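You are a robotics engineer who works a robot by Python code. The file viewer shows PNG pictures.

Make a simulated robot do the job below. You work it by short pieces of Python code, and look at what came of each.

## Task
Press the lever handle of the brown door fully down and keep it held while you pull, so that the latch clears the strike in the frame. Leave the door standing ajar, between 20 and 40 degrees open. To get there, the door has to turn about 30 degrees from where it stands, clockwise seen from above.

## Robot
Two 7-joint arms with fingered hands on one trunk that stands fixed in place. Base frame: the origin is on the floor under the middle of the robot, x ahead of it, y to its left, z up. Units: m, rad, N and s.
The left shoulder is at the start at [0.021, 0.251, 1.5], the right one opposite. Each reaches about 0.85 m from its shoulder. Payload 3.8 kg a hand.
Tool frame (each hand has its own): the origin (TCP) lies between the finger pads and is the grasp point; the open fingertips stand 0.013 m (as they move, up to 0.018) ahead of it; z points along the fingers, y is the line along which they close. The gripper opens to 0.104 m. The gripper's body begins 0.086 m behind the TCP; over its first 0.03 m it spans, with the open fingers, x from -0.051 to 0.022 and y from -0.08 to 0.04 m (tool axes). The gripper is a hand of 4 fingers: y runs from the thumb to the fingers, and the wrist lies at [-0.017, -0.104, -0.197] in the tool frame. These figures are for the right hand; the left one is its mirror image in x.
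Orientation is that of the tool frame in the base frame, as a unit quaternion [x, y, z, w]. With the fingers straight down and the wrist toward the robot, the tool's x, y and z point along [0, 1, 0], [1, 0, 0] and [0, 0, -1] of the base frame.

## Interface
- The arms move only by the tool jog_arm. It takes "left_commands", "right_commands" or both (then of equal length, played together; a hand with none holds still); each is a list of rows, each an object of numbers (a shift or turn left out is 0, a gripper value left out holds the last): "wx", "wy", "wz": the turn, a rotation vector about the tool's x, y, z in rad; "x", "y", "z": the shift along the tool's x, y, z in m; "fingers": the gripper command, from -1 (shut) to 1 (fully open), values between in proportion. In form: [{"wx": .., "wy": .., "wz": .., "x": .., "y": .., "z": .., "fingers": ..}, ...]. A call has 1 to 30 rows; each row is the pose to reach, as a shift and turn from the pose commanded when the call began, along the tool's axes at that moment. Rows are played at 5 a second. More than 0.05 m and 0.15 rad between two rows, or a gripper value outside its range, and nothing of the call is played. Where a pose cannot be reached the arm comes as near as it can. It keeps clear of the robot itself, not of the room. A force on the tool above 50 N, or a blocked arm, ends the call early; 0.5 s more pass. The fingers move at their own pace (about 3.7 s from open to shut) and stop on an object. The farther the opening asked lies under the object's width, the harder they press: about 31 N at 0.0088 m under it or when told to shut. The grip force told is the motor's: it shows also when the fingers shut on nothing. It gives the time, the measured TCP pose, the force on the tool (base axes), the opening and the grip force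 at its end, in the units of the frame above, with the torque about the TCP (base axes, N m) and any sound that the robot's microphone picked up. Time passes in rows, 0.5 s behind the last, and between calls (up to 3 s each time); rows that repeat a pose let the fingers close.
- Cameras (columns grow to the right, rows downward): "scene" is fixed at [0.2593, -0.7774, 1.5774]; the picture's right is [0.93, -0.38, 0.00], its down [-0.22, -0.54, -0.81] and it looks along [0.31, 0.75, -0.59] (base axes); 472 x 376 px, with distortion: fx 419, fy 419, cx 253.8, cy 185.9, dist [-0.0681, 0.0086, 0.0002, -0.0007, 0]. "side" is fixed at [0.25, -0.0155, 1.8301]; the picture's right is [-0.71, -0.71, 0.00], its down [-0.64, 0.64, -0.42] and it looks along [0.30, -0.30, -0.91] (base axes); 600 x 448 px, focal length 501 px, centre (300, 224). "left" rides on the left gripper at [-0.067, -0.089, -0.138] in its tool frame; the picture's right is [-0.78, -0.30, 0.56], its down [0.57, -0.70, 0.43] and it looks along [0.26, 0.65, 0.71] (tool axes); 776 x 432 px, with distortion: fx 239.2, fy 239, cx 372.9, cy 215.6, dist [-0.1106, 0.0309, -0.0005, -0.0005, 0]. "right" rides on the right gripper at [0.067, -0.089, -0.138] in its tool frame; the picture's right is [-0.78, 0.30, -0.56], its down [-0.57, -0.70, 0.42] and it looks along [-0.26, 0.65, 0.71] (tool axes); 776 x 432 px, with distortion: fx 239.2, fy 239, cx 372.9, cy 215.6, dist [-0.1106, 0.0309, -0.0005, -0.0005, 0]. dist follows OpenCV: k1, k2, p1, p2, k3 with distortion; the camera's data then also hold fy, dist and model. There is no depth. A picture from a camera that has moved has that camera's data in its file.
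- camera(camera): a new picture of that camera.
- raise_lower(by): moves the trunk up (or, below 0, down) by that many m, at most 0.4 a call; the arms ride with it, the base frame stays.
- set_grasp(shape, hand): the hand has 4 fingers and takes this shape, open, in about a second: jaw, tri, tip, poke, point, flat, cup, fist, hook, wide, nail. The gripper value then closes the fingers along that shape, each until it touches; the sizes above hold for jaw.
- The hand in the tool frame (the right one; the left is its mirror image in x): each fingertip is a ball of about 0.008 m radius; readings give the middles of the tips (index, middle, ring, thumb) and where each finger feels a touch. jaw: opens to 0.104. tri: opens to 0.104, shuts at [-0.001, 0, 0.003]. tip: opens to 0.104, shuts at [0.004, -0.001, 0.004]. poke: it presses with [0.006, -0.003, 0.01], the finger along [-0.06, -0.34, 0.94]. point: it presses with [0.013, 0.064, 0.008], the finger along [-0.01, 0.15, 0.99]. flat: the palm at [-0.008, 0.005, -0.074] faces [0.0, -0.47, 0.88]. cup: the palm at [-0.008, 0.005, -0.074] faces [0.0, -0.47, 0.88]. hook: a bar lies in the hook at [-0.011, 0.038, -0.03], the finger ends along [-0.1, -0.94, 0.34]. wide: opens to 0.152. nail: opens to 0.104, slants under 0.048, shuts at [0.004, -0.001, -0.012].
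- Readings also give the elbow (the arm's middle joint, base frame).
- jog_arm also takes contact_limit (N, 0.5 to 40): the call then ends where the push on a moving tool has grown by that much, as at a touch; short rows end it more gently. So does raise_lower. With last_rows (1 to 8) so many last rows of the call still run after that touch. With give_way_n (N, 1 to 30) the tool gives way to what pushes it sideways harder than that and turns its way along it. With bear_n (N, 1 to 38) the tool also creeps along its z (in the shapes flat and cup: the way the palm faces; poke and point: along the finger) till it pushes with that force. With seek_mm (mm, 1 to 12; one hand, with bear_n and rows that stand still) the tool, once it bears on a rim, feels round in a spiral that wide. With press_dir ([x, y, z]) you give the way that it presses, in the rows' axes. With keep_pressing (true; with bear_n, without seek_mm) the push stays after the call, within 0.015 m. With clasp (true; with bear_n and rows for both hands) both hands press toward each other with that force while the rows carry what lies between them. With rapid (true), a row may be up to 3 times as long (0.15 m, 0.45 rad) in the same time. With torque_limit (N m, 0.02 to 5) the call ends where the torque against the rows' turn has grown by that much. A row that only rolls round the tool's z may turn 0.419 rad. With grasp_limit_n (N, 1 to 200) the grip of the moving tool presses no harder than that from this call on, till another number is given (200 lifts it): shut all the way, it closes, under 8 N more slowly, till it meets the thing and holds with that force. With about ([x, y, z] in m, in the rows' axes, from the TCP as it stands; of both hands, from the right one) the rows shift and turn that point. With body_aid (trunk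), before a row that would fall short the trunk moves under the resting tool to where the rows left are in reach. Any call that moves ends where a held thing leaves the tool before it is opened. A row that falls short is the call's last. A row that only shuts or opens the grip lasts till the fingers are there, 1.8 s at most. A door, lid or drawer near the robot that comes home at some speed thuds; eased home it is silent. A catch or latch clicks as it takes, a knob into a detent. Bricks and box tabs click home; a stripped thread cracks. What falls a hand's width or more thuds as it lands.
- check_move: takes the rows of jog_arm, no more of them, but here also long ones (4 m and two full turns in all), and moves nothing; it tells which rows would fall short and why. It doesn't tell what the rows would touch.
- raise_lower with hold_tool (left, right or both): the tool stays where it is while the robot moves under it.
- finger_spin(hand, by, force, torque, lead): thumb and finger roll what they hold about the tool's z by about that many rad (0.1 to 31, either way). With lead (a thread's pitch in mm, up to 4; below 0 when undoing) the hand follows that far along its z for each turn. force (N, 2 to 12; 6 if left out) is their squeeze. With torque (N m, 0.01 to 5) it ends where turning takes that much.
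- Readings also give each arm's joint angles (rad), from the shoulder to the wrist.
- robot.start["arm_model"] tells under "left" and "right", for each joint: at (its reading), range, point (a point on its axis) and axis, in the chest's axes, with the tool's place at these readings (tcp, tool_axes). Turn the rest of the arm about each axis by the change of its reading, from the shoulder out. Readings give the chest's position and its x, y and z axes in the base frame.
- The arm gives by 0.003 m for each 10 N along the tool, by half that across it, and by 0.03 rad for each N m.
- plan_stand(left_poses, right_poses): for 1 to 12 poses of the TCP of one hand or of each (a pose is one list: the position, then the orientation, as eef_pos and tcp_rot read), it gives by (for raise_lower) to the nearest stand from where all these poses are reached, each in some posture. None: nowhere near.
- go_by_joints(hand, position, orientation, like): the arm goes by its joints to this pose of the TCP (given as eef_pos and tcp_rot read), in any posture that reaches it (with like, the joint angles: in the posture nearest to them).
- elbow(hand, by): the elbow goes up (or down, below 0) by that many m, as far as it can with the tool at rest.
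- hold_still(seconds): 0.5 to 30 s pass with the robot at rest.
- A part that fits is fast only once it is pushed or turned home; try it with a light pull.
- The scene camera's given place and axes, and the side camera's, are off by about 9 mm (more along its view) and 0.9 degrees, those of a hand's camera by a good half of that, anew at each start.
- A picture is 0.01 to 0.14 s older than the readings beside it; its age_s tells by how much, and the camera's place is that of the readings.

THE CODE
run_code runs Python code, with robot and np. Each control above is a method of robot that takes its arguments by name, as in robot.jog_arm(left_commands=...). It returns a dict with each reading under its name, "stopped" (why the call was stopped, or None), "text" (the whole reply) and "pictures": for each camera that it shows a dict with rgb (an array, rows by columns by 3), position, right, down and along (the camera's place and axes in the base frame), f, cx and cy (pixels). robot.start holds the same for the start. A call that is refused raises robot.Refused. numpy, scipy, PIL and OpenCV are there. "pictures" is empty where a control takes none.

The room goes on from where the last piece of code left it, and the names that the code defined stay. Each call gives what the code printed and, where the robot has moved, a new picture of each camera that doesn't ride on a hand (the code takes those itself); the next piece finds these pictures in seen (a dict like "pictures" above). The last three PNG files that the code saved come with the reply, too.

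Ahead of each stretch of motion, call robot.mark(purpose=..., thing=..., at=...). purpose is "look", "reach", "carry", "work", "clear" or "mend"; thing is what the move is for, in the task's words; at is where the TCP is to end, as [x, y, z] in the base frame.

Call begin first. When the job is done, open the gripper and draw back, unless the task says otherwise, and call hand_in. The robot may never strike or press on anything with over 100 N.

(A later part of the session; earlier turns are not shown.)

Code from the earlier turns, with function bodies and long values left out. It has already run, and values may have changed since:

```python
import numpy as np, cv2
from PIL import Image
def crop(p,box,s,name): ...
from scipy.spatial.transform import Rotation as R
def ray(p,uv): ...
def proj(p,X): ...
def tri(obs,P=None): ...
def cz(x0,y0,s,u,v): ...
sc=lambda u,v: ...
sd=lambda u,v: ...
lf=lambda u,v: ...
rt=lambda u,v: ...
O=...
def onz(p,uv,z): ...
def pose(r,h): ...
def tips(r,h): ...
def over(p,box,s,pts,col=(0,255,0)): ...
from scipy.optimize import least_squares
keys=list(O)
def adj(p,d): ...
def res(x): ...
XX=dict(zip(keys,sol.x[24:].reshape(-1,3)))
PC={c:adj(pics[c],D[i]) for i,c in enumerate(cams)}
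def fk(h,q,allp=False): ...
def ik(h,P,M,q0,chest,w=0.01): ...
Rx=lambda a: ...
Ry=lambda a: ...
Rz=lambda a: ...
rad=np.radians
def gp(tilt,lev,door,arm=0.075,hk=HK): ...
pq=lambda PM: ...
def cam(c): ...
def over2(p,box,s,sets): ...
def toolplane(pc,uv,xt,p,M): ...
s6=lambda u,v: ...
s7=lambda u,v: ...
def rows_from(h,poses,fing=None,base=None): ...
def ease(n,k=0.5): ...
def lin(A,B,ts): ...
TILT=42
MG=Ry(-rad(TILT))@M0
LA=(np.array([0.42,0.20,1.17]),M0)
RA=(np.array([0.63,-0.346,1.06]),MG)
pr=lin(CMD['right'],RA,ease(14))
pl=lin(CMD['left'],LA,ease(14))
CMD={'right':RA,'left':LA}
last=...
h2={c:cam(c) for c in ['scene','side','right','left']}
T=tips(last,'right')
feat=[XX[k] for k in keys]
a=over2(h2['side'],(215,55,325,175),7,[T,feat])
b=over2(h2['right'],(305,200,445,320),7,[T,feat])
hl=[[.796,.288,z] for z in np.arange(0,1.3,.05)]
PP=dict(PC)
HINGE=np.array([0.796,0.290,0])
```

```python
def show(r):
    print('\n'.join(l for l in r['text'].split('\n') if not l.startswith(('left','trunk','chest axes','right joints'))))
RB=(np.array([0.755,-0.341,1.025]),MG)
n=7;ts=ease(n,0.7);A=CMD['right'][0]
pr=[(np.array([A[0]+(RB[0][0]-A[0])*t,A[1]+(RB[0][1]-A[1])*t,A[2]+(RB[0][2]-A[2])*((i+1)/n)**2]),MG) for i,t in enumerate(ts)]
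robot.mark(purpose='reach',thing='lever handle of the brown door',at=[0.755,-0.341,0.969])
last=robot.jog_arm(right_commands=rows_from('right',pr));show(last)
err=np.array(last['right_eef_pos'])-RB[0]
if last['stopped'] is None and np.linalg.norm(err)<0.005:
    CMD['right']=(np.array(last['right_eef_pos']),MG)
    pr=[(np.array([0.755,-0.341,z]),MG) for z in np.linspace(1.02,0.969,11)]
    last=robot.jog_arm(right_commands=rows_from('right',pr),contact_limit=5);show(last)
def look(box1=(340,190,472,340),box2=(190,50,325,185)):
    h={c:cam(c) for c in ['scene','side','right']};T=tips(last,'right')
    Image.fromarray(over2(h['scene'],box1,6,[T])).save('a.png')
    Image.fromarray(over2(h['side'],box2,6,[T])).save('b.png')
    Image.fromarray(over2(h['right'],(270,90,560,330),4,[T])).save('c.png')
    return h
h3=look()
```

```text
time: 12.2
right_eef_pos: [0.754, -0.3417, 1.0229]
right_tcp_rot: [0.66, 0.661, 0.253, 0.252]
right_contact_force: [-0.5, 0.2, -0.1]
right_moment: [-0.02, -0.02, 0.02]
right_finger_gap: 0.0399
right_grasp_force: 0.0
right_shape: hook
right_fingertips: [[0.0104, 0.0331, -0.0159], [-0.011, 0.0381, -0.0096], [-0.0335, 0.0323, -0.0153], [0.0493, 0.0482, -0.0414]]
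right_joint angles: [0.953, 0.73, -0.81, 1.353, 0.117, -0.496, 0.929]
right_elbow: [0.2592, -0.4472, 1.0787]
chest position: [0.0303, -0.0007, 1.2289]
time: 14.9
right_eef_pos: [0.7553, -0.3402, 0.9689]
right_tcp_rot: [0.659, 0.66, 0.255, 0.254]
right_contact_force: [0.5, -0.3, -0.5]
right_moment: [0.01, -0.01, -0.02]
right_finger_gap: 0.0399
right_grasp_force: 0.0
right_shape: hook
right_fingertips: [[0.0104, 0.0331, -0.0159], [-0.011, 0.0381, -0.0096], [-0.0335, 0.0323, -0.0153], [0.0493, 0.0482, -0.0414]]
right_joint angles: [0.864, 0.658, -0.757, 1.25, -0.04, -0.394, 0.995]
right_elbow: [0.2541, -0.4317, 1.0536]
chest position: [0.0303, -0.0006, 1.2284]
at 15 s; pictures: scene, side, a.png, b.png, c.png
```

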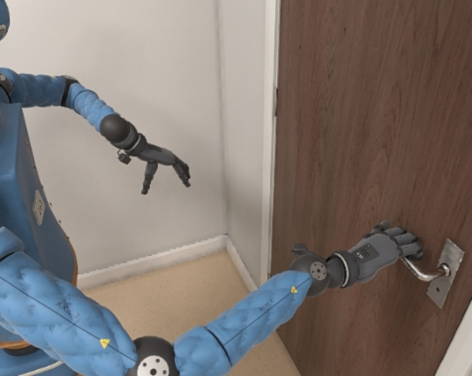

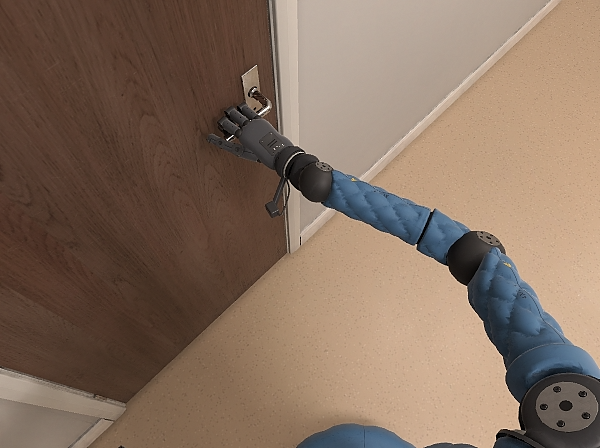

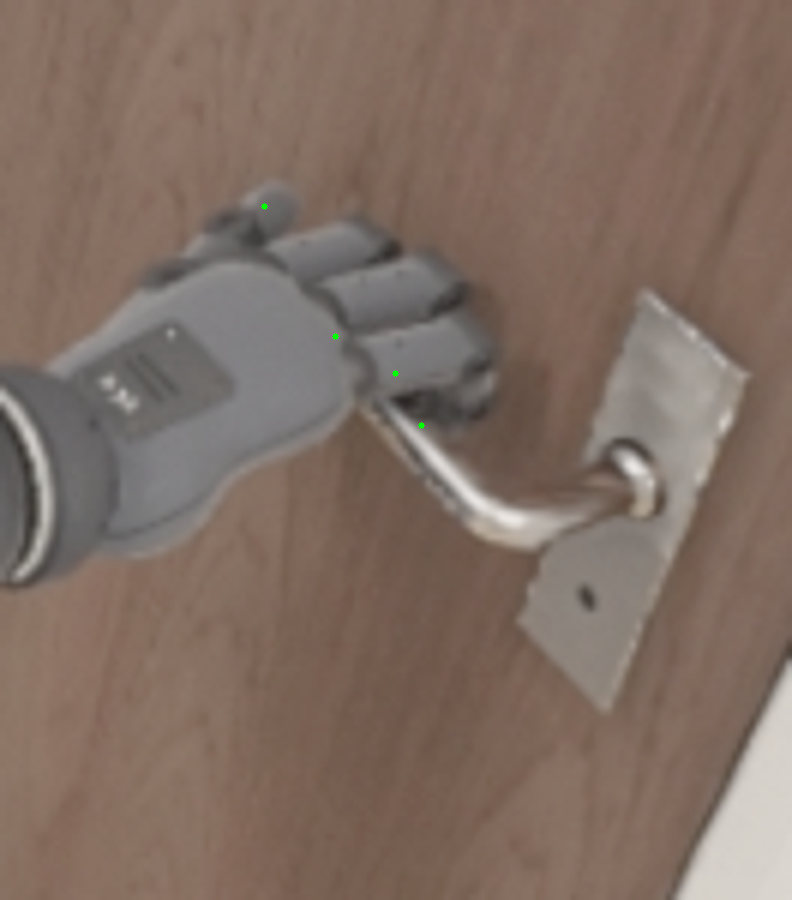

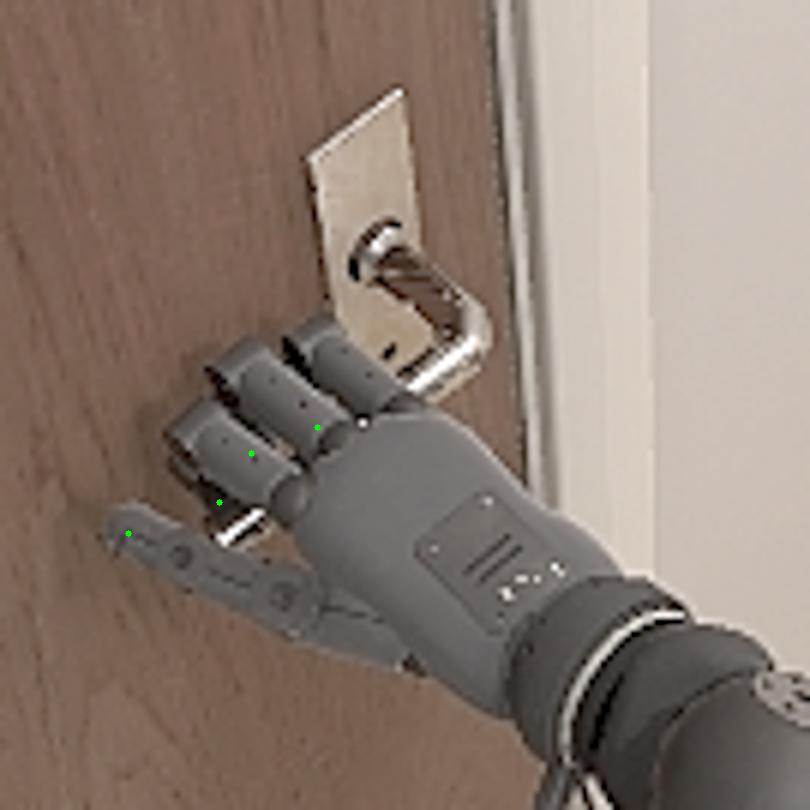

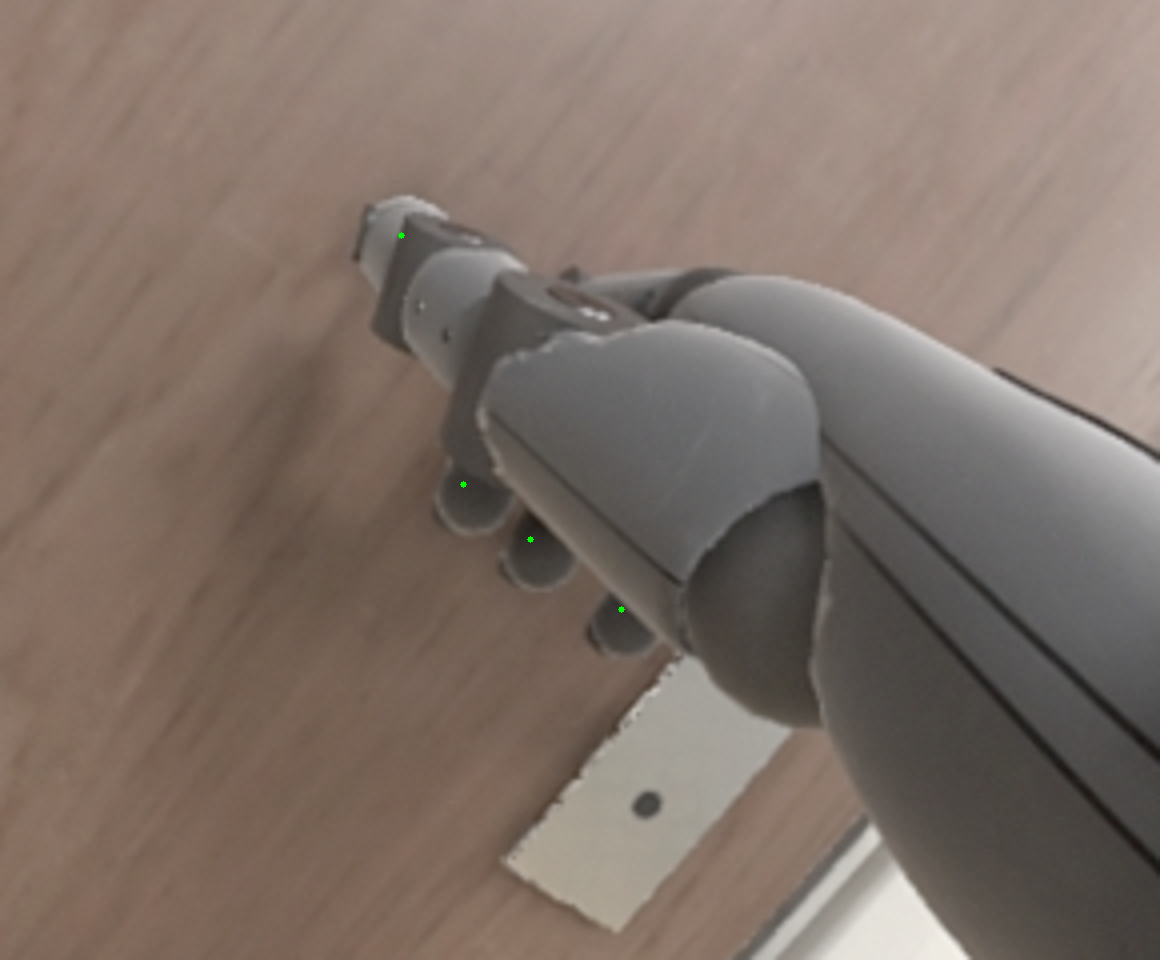

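```python
CMD['right']=(np.array(last['right_eef_pos']),MG)
robot.mark(purpose='reach',thing='lever handle of the brown door',at=[0.765,-0.340,0.970])
pr=[(np.array([x,-0.3402,0.969]),MG) for x in [0.756,0.758,0.760,0.762]]
last=robot.jog_arm(right_commands=rows_from('right',pr,[0.8,0.6,0.4,0.4]));show(last)
h3=look()
```

```text
time: 16.0
right_eef_pos: [0.7605, -0.3401, 0.9707]
right_tcp_rot: [0.659, 0.66, 0.255, 0.254]
right_contact_force: [0.3, 0.8, 1.2]
right_moment: [0.02, 0.01, -0.01]
right_finger_gap: 0.0277
right_grasp_force: 0.1
right_shape: hook
right_fingertips: [[0.0093, 0.0186, -0.0246], [-0.0111, 0.0207, -0.0182], [-0.0308, 0.017, -0.0241], [0.0446, 0.051, -0.043]]
right_joint angles: [0.885, 0.646, -0.768, 1.216, -0.03, -0.382, 0.986]
right_elbow: [0.2616, -0.4262, 1.0575]
chest position: [0.0304, -0.0006, 1.2284]
at 16 s; pictures: scene, side, a.png, b.png, c.png
```

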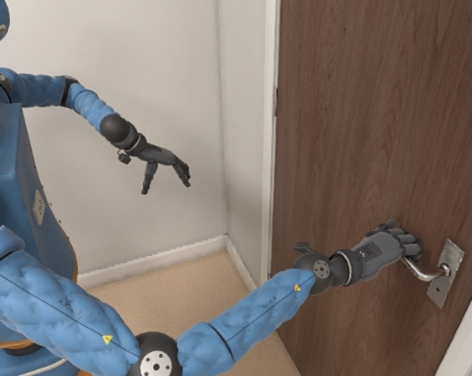

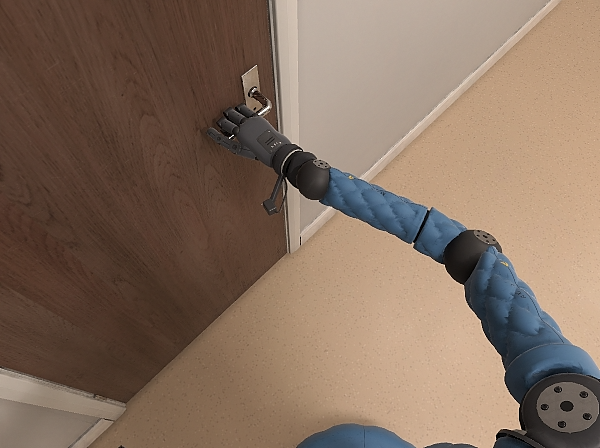

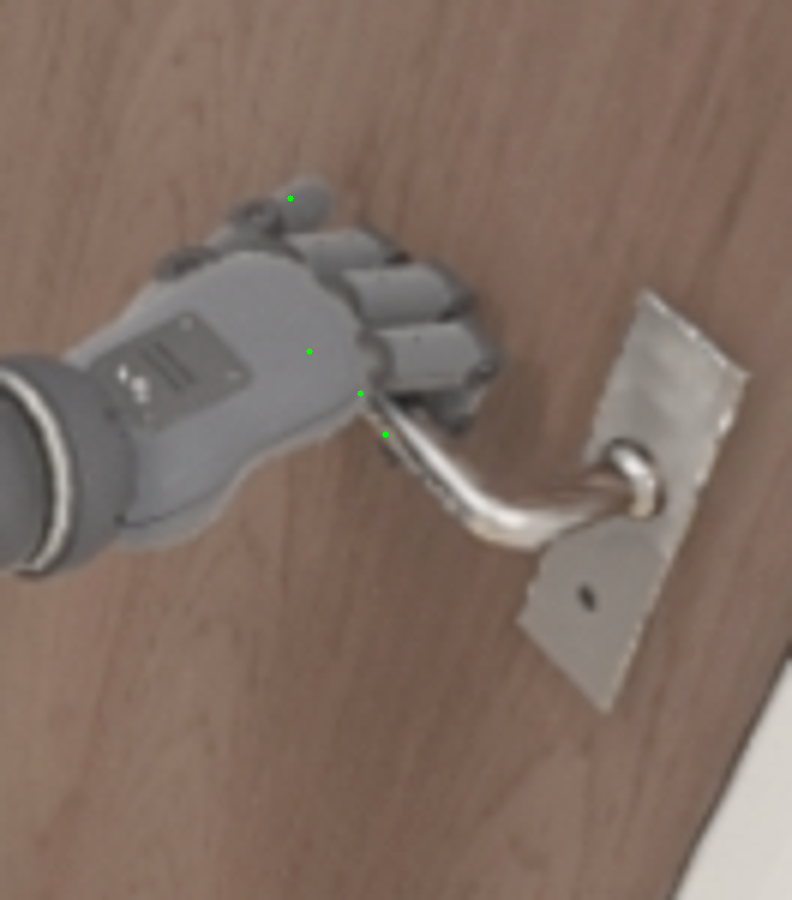

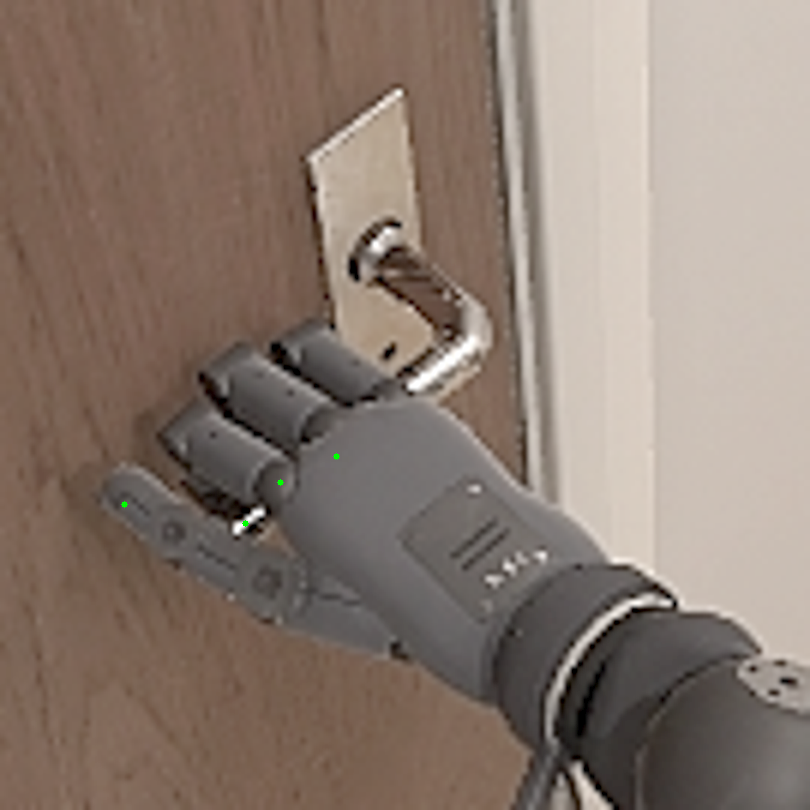

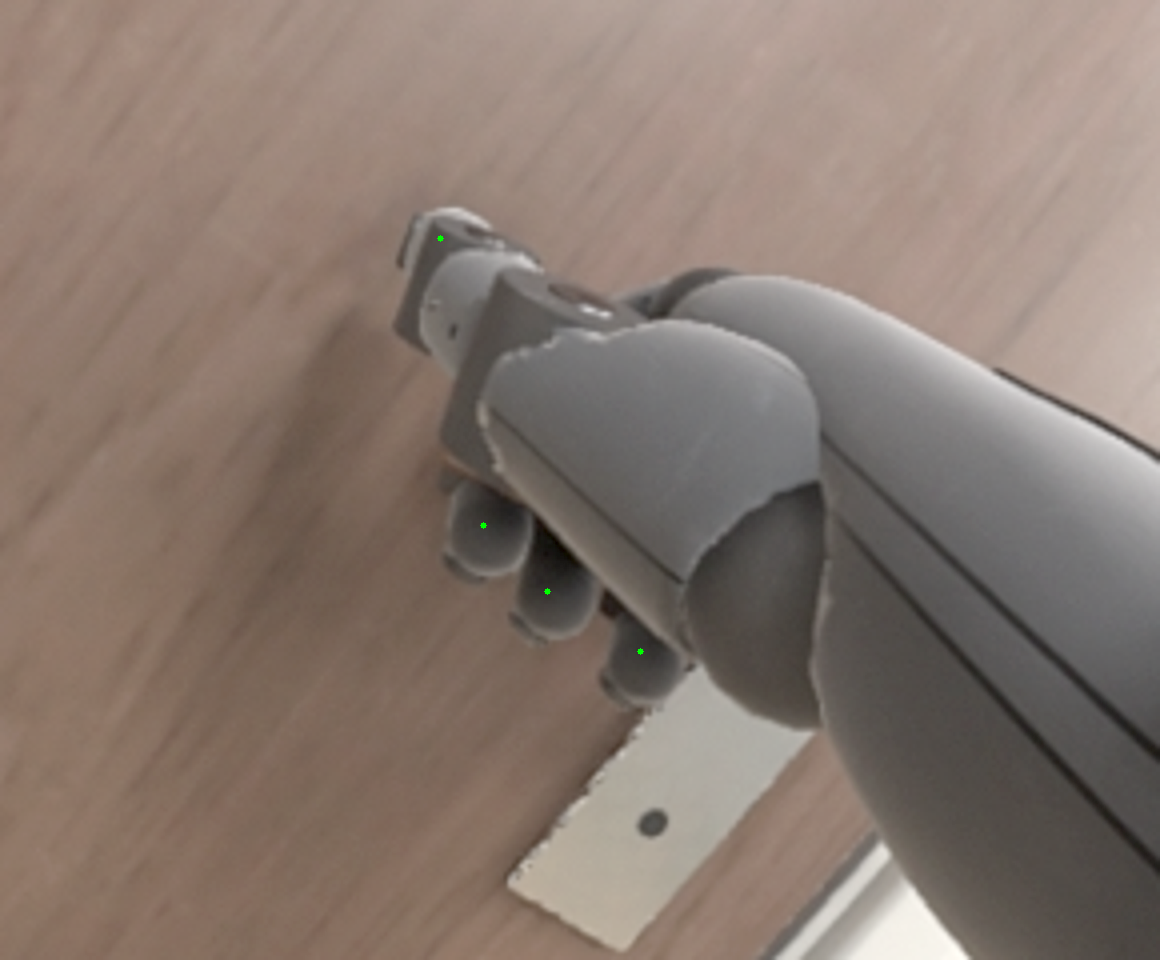

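```python
CMD['right']=pr[-1]
pr=[(np.array([x,-0.3402,0.969]),MG) for x in [0.764,0.766,0.768,0.769,0.769,0.769,0.769]]
last=robot.jog_arm(right_commands=rows_from('right',pr,[0.2,0.0,-0.2,-0.5,-1,-1,-1]));show(last)
CMD['right']=pr[-1]
h4=look()
```

```text
time: 18.7
right_eef_pos: [0.7683, -0.3404, 0.9697]
right_tcp_rot: [0.659, 0.661, 0.254, 0.253]
right_contact_force: [0.5, 0.7, 1.9]
right_mean force: [0.06, 0.53, 0.82]
right_moment: [-0.02, 0.04, 0.05]
right_finger_gap: 0.0083
right_grasp_force: 26.4
right_shape: hook
right_fingertips: [[0.0078, 0.003, -0.0448], [-0.0107, 0.0041, -0.0424], [-0.0313, 0.0016, -0.0443], [0.0516, 0.0482, -0.0409]]
right_touch: [[0.0084, 0.0097, -0.0449], -, [-0.033, 0.025, -0.0571], [0.0322, 0.018, -0.0522]]
right_joint angles: [0.909, 0.628, -0.778, 1.171, -0.021, -0.361, 0.976]
right_elbow: [0.2647, -0.4215, 1.0597]
chest position: [0.0304, -0.0005, 1.2284]
at 19 s; pictures: scene, side, a.png, b.png, c.png
```

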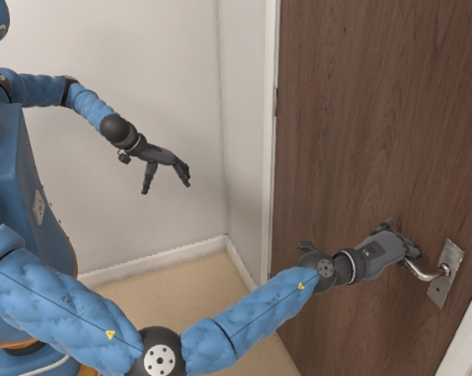

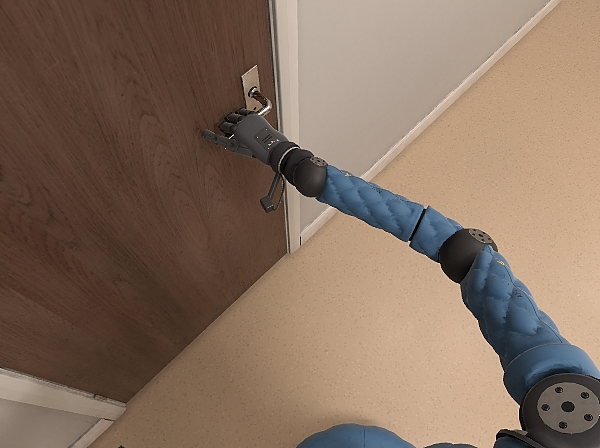

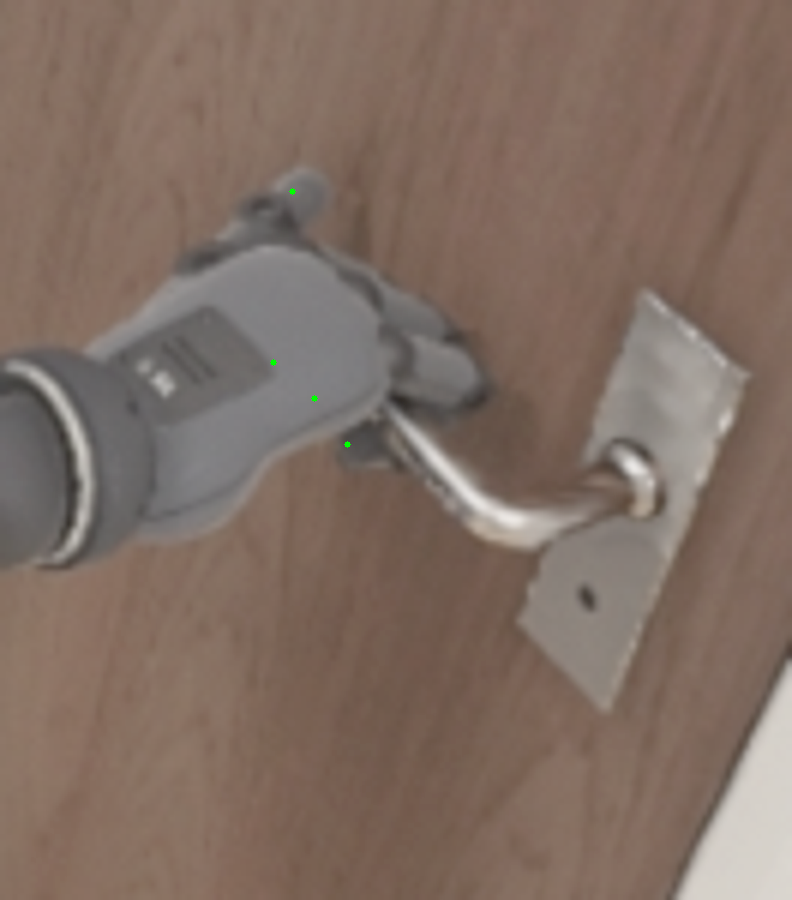

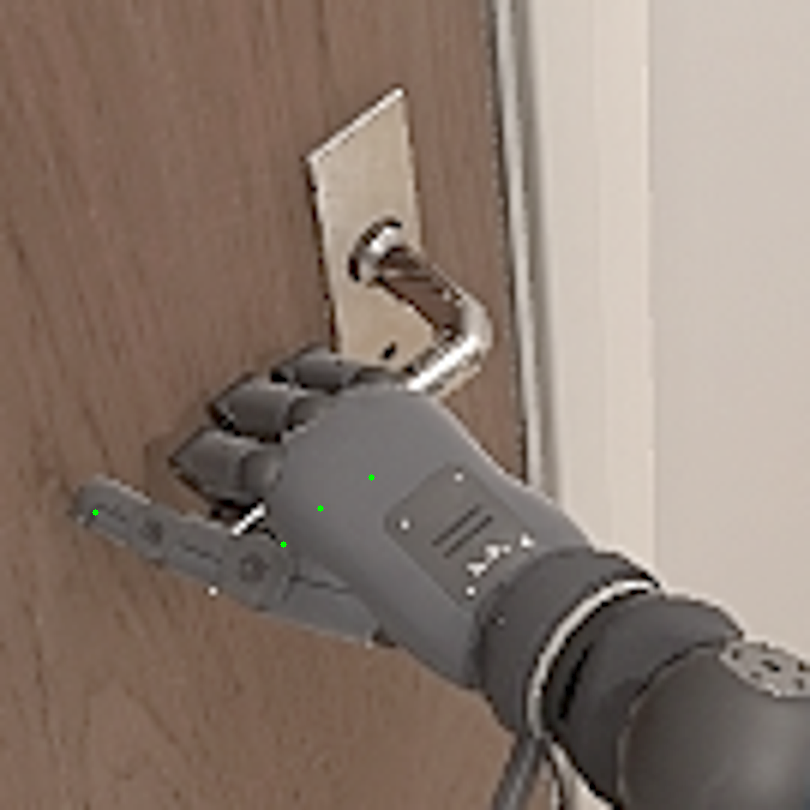

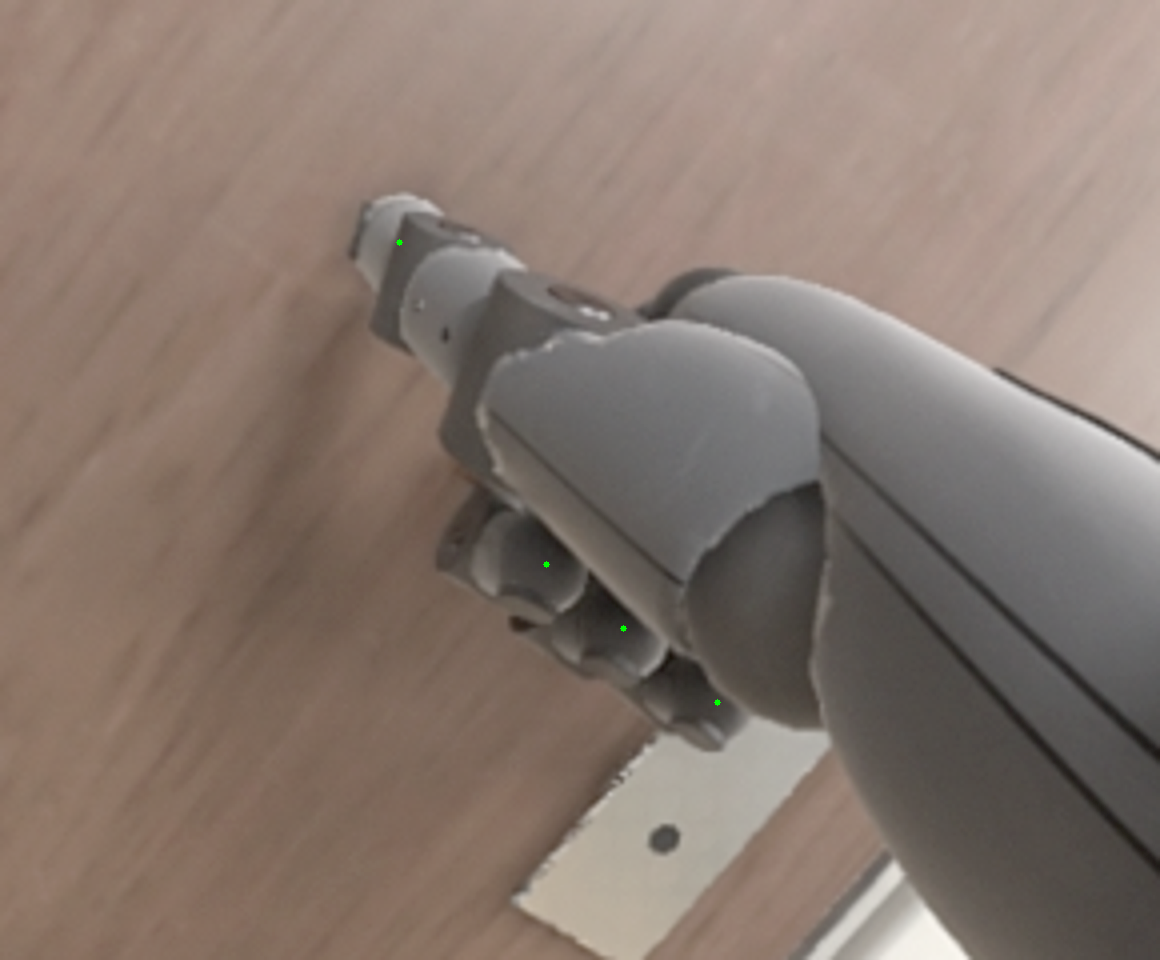

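```python
G0=CMD['right'];PIV=np.array([0.75,-0.431,1.0195])
def G(lev,door,off=np.zeros(3)):
    X=Rx(-rad(lev));P=PIV+X@(G0[0]-PIV)+off;M=X@G0[1]
    Z=Rz(-rad(door));return HINGE+Z@(P-HINGE),Z@M
def state(r):
    p,M=pose(r,'right')
    s=least_squares(lambda x:np.r_[(G(*x)[0]+G(*x)[1]@HB)-(p+M@HB)],[10,5]);lev,door=s.x
    Z=Rz(-rad(door));F=np.array(r.get('right_mean force',r['right_contact_force']));F0=np.array(r['right_contact_force'])
    piv=HINGE+Z@(PIV-HINGE);T=np.array(r['right_moment'])+np.cross(p-piv,F0)
    rot=R.from_matrix(Z.T@M@G0[1].T).as_rotvec()
    print('lever by pos %.1f  by rot'%lev,np.degrees(rot).round(1),'door %.1f'%door,'resid',(Z.T@-s.fun).round(4),'F(door frame)',(Z.T@F).round(1),'T piv',(Z.T@T).round(2))
    return lev,door
HB=np.array([-.011,.019,-.053])
robot.mark(purpose='work',thing='lever handle of the brown door',at=[float(v) for v in G(40,0)[0]])
pr=[G(l,0) for l in 24*ease(7,.4)]
last=robot.jog_arm(right_commands=rows_from('right',pr),contact_limit=30);show(last);state(last)
CMD['right']=pr[-1]
h5=look()
```

```text
time: 20.9
right_eef_pos: [0.772, -0.3685, 0.9382]
right_tcp_rot: [0.594, 0.699, 0.108, 0.383]
right_contact_force: [11.2, 1.5, 5.6]
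right_moment: [-0.1, 0.62, 0.0]
right_finger_gap: 0.0
right_grasp_force: 31.1
right_shape: hook
right_fingertips: [[0.0083, -0.0004, -0.0539], [-0.0112, -0.0016, -0.059], [-0.0322, 0.0001, -0.0589], [0.0516, 0.0482, -0.0409]]
right_touch: [[0.0114, 0.0202, -0.0515], [-0.0114, 0.0198, -0.0554], [-0.0328, 0.02, -0.0584], [0.0312, 0.0137, -0.0544]]
right_joint angles: [0.901, 0.585, -0.806, 1.08, -0.297, -0.372, 0.824]
right_elbow: [0.2692, -0.4112, 1.0537]
chest position: [0.0332, -0.0002, 1.2298]
lever by pos 22.6  by rot [-24.    0.5  -0.3] door -0.3 resid [-0.     -0.0003  0.0001] F(door frame) [11.2  1.4  5.6] T piv [ 0.37 -0.39 -0.68]
at 21 s; pictures: scene, side, a.png, b.png, c.png
```

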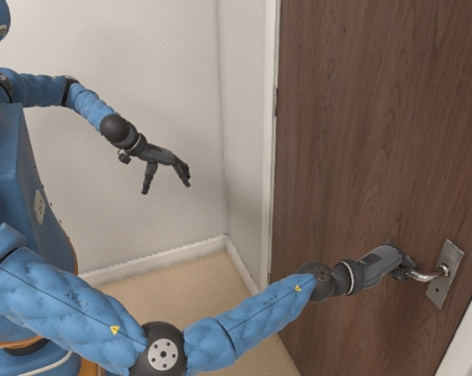

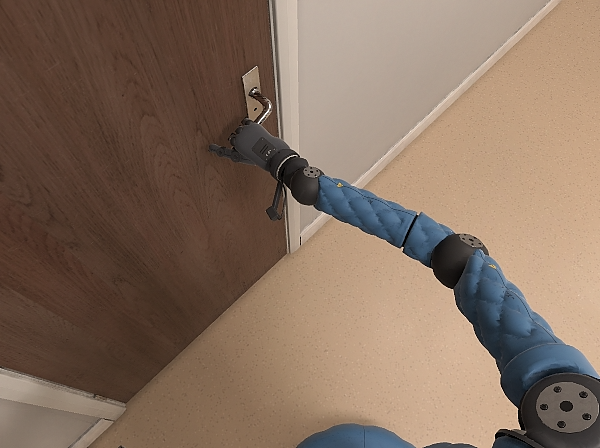

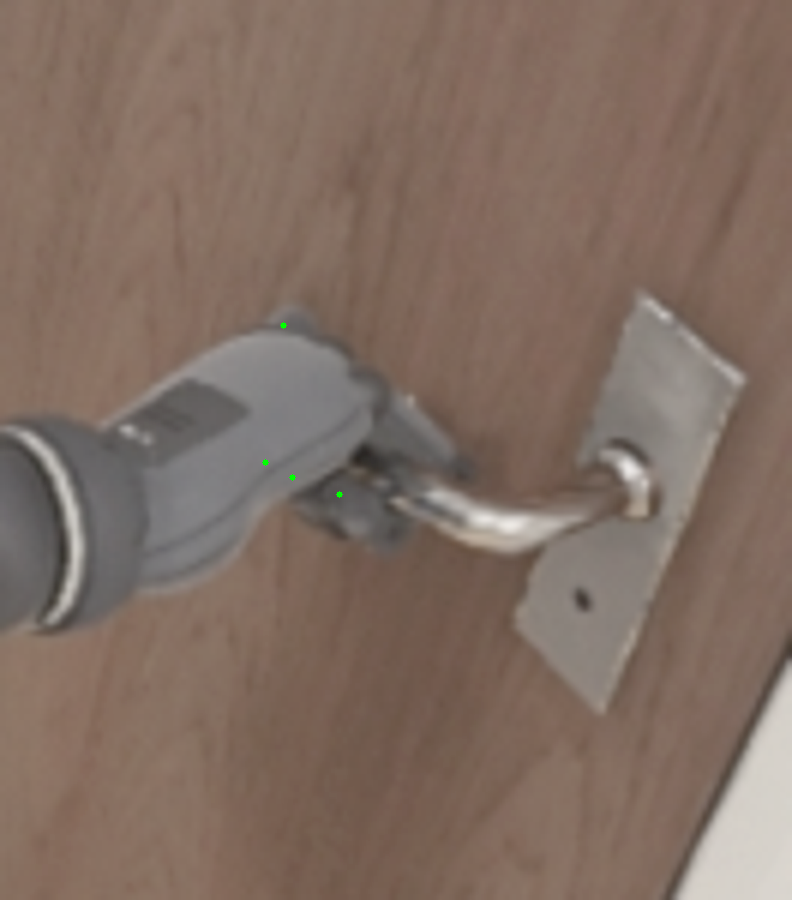

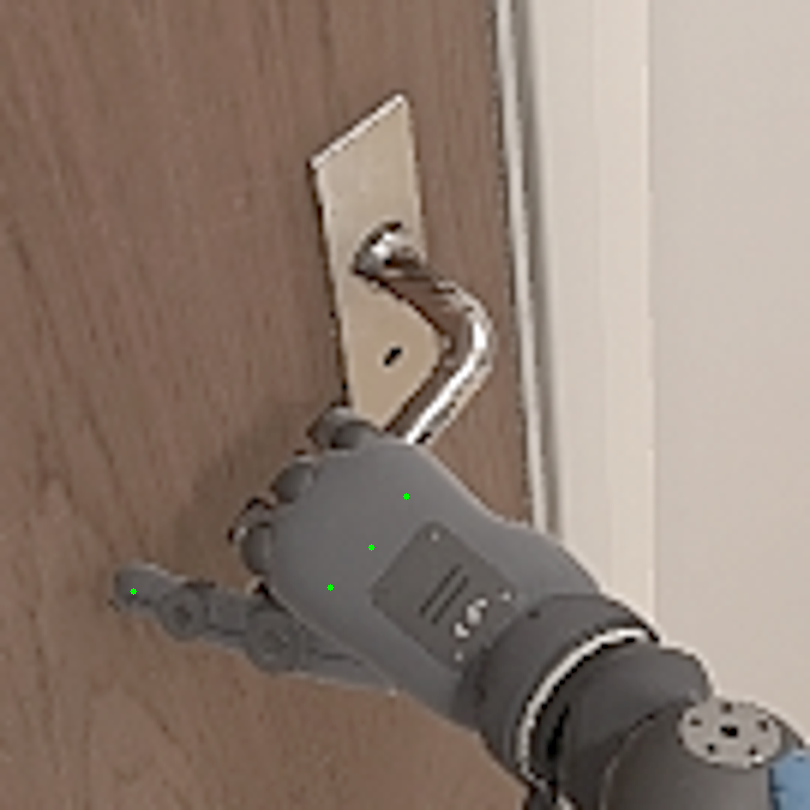

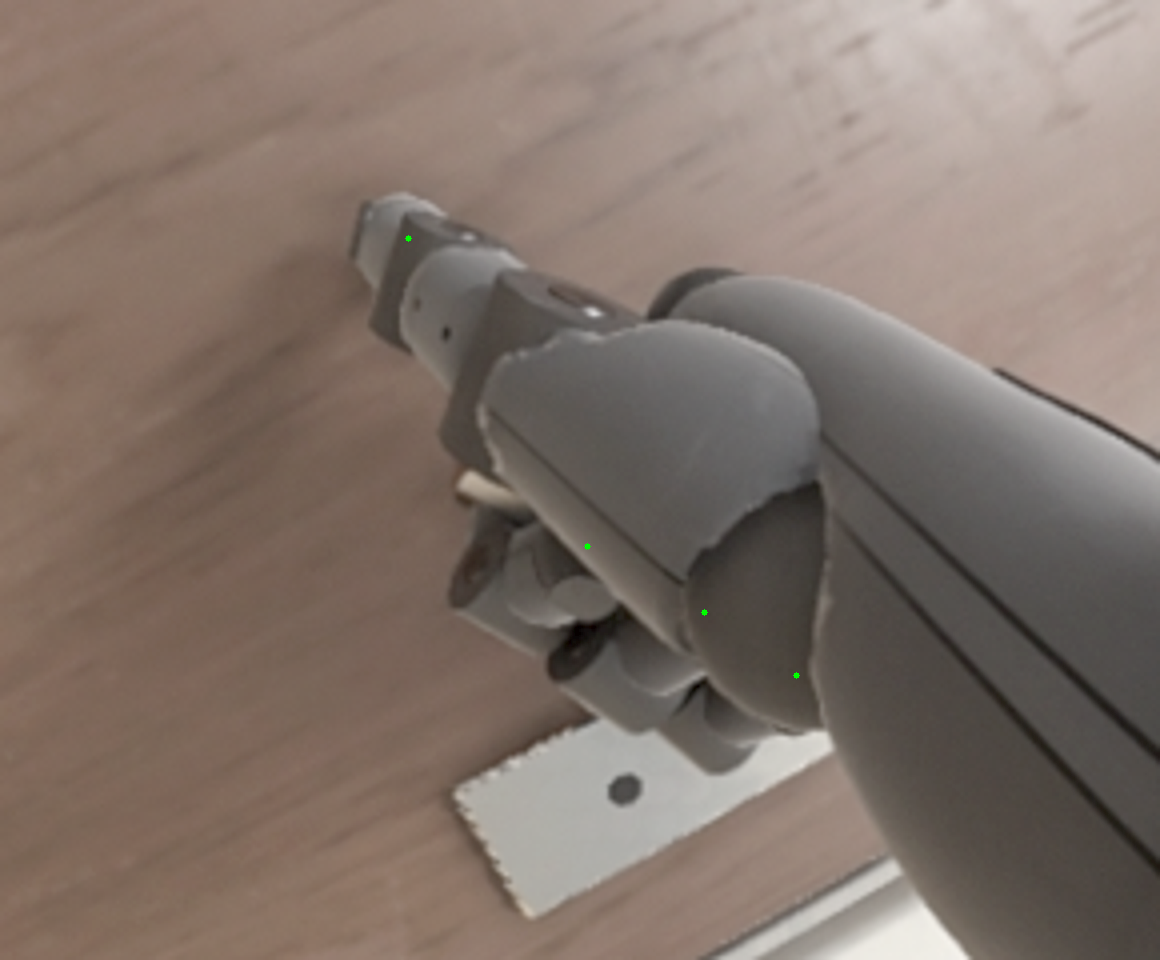

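```python
G0=(G0[0]+[0.005,0,0],G0[1])
ls=np.arange(26,58,2.)
pr=[G(l,0,np.array([-0.0025 if i==0 else 0,0,0])) for i,l in enumerate(ls)]
last=robot.jog_arm(right_commands=rows_from('right',pr),contact_limit=14);show(last);state(last)
h6=look()
```

```text
time: 23.7
right_eef_pos: [0.7739, -0.3917, 0.9282]
right_tcp_rot: [0.525, 0.713, 0.013, 0.465]
right_contact_force: [0.5, 3.8, 2.7]
right_moment: [0.43, 0.19, 0.22]
right_finger_gap: 0.0
right_grasp_force: 31.6
right_shape: hook
right_fingertips: [[0.0085, -0.0063, -0.0613], [-0.0104, -0.0039, -0.0674], [-0.0299, -0.0051, -0.0675], [0.051, 0.0476, -0.0426]]
right_touch: [[0.0109, 0.0157, -0.0543], [-0.0115, 0.0003, -0.063], [-0.0317, 0.0146, -0.0595], [0.0316, 0.0105, -0.0594]]
right_joint angles: [0.908, 0.557, -0.827, 0.984, -0.546, -0.337, 0.789]
right_elbow: [0.2717, -0.4021, 1.0499]
chest position: [0.0322, 0.0005, 1.2287]
stopped in row 11 (right hand): the force on the tool changed by as much as was asked; the commanded pose now lies on the row's line, as far along as the tool got
lever by pos 35.8  by rot [-40.5  -0.2   1.1] door 0.0 resid [-0.0001 -0.0013  0.0009] F(door frame) [0.5 3.8 2.7] T piv [0.88 0.08 0.29]
at 24 s; pictures: scene, side, a.png, b.png, c.png
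```

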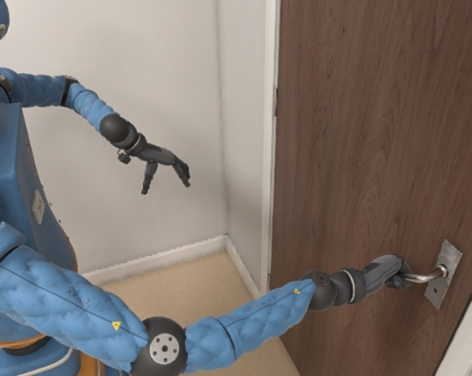

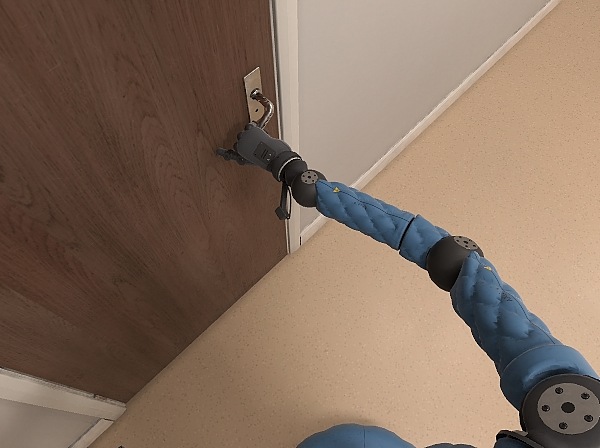

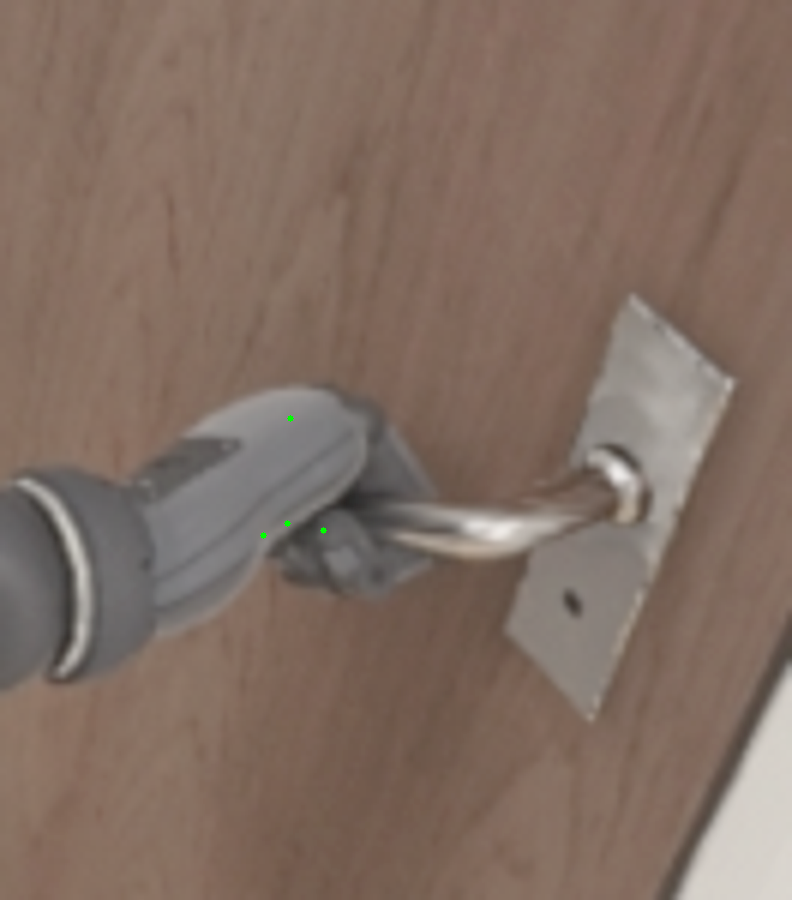

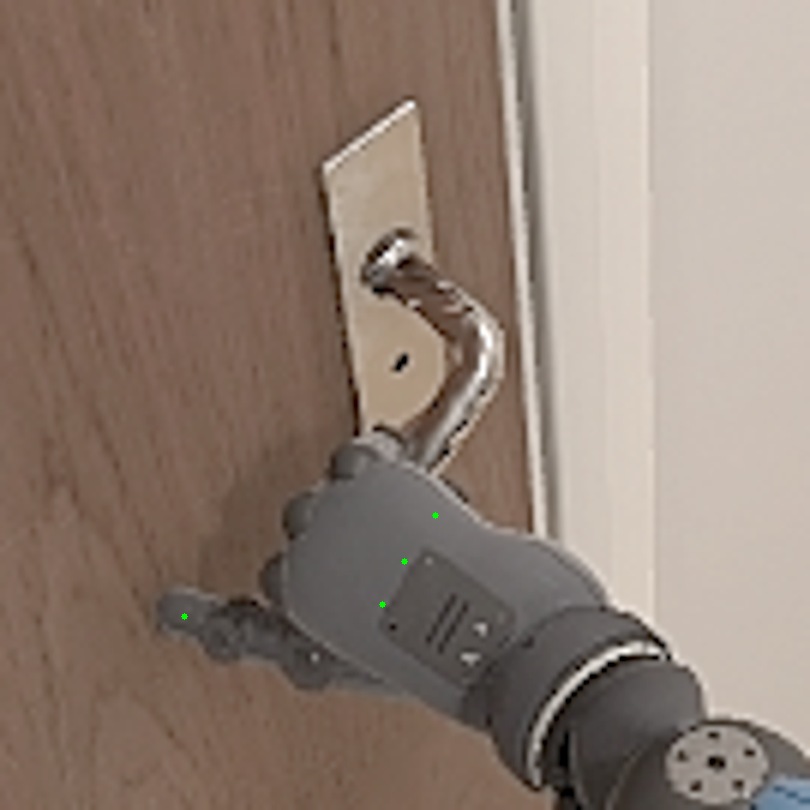

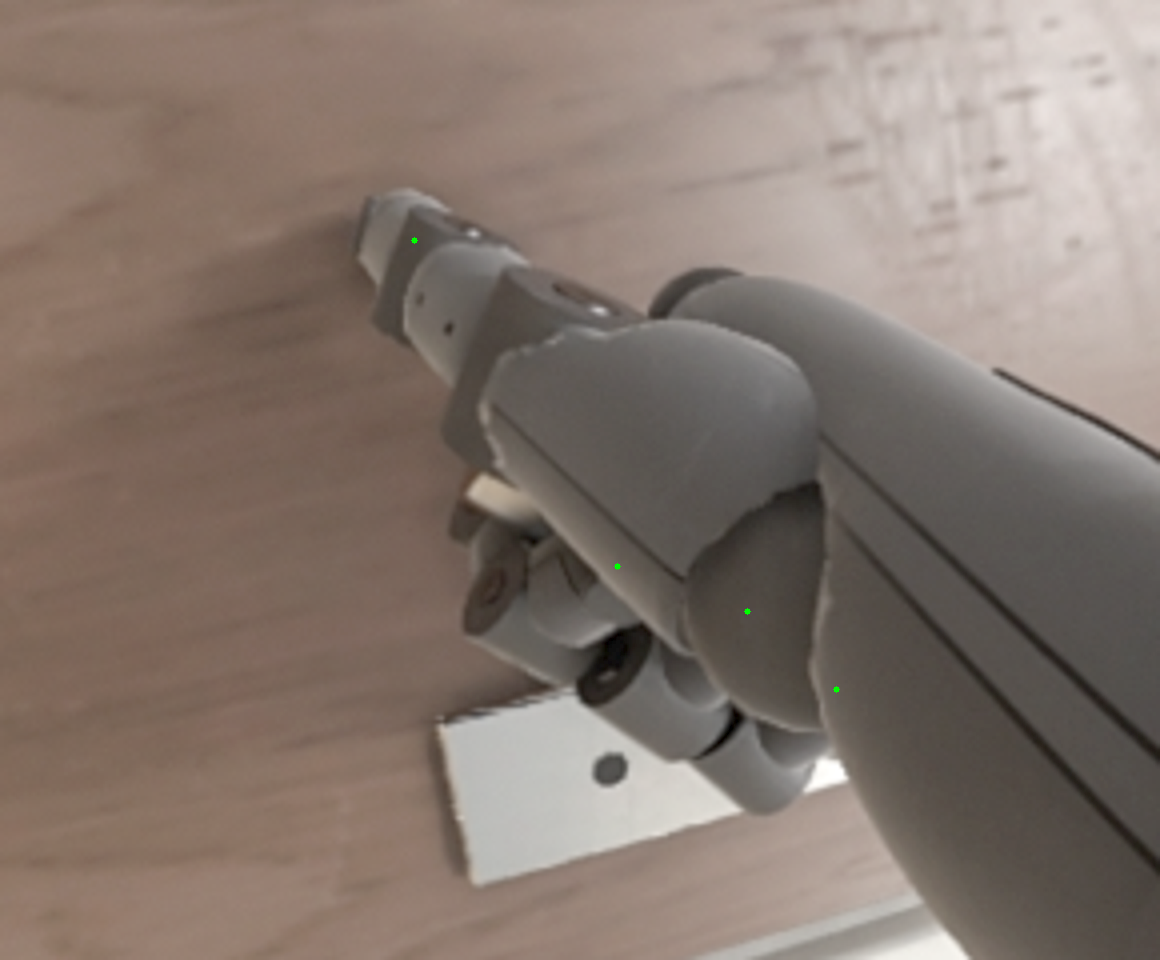

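```python
LEV=np.array([[0.7975,-0.431,1.020],[0.7515,-0.430,1.0195],[0.7435,-0.3695,1.0255],[0.7495,-0.314,1.0165]])
def doorpt(X,door): return HINGE+(np.array(X)-HINGE)@Rz(-rad(door)).T
def levpts(lev,door,n=6):
    P=np.vstack([np.linspace(LEV[i],LEV[i+1],n) for i in range(3)])
    return doorpt(PIV+(P-PIV)@Rx(-rad(lev)).T,door)
K,e=tri(dict(scene=cz(340,190,6,572,603),side=cz(190,50,6,400,362),right=cz(270,90,4,609,769)),h6);print(K,e)
d=np.degrees((0.7998-K[0])/0.72);print('door',d)
for l in [28,30,32,34,36,38,40]:
    print(l,(proj(h6['right'],levpts(l,d)[-1])[0]+.5-[270,90])*4)
sets=[levpts(l,d) for l in (30,35,40)]
Image.fromarray(over2(h6['scene'],(385,240,470,310),12,sets)).save('a.png')
Image.fromarray(over2(h6['side'],(225,70,295,150),12,sets)).save('b.png')
Image.fromarray(over2(h6['right'],(360,185,440,245),12,sets)).save('c.png')
```

```text
[ 0.79234136 -0.43033711  0.96483668] {'scene': array([-0.4, -0. ]), 'side': array([ 0.1, -0.5]), 'right': array([-0.5, -0.1])}
door 0.5935395664809316
28 [599.16966472 323.93514796]
30 [578.34109367 343.16151534]
32 [558.10925781 363.14682331]
34 [538.52532415 383.83979151]
36 [519.63813147 405.18615671]
38 [501.49380819 427.12908703]
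40 [484.13542485 449.60962601]
at 24 s; pictures: a.png, b.png, c.png
```

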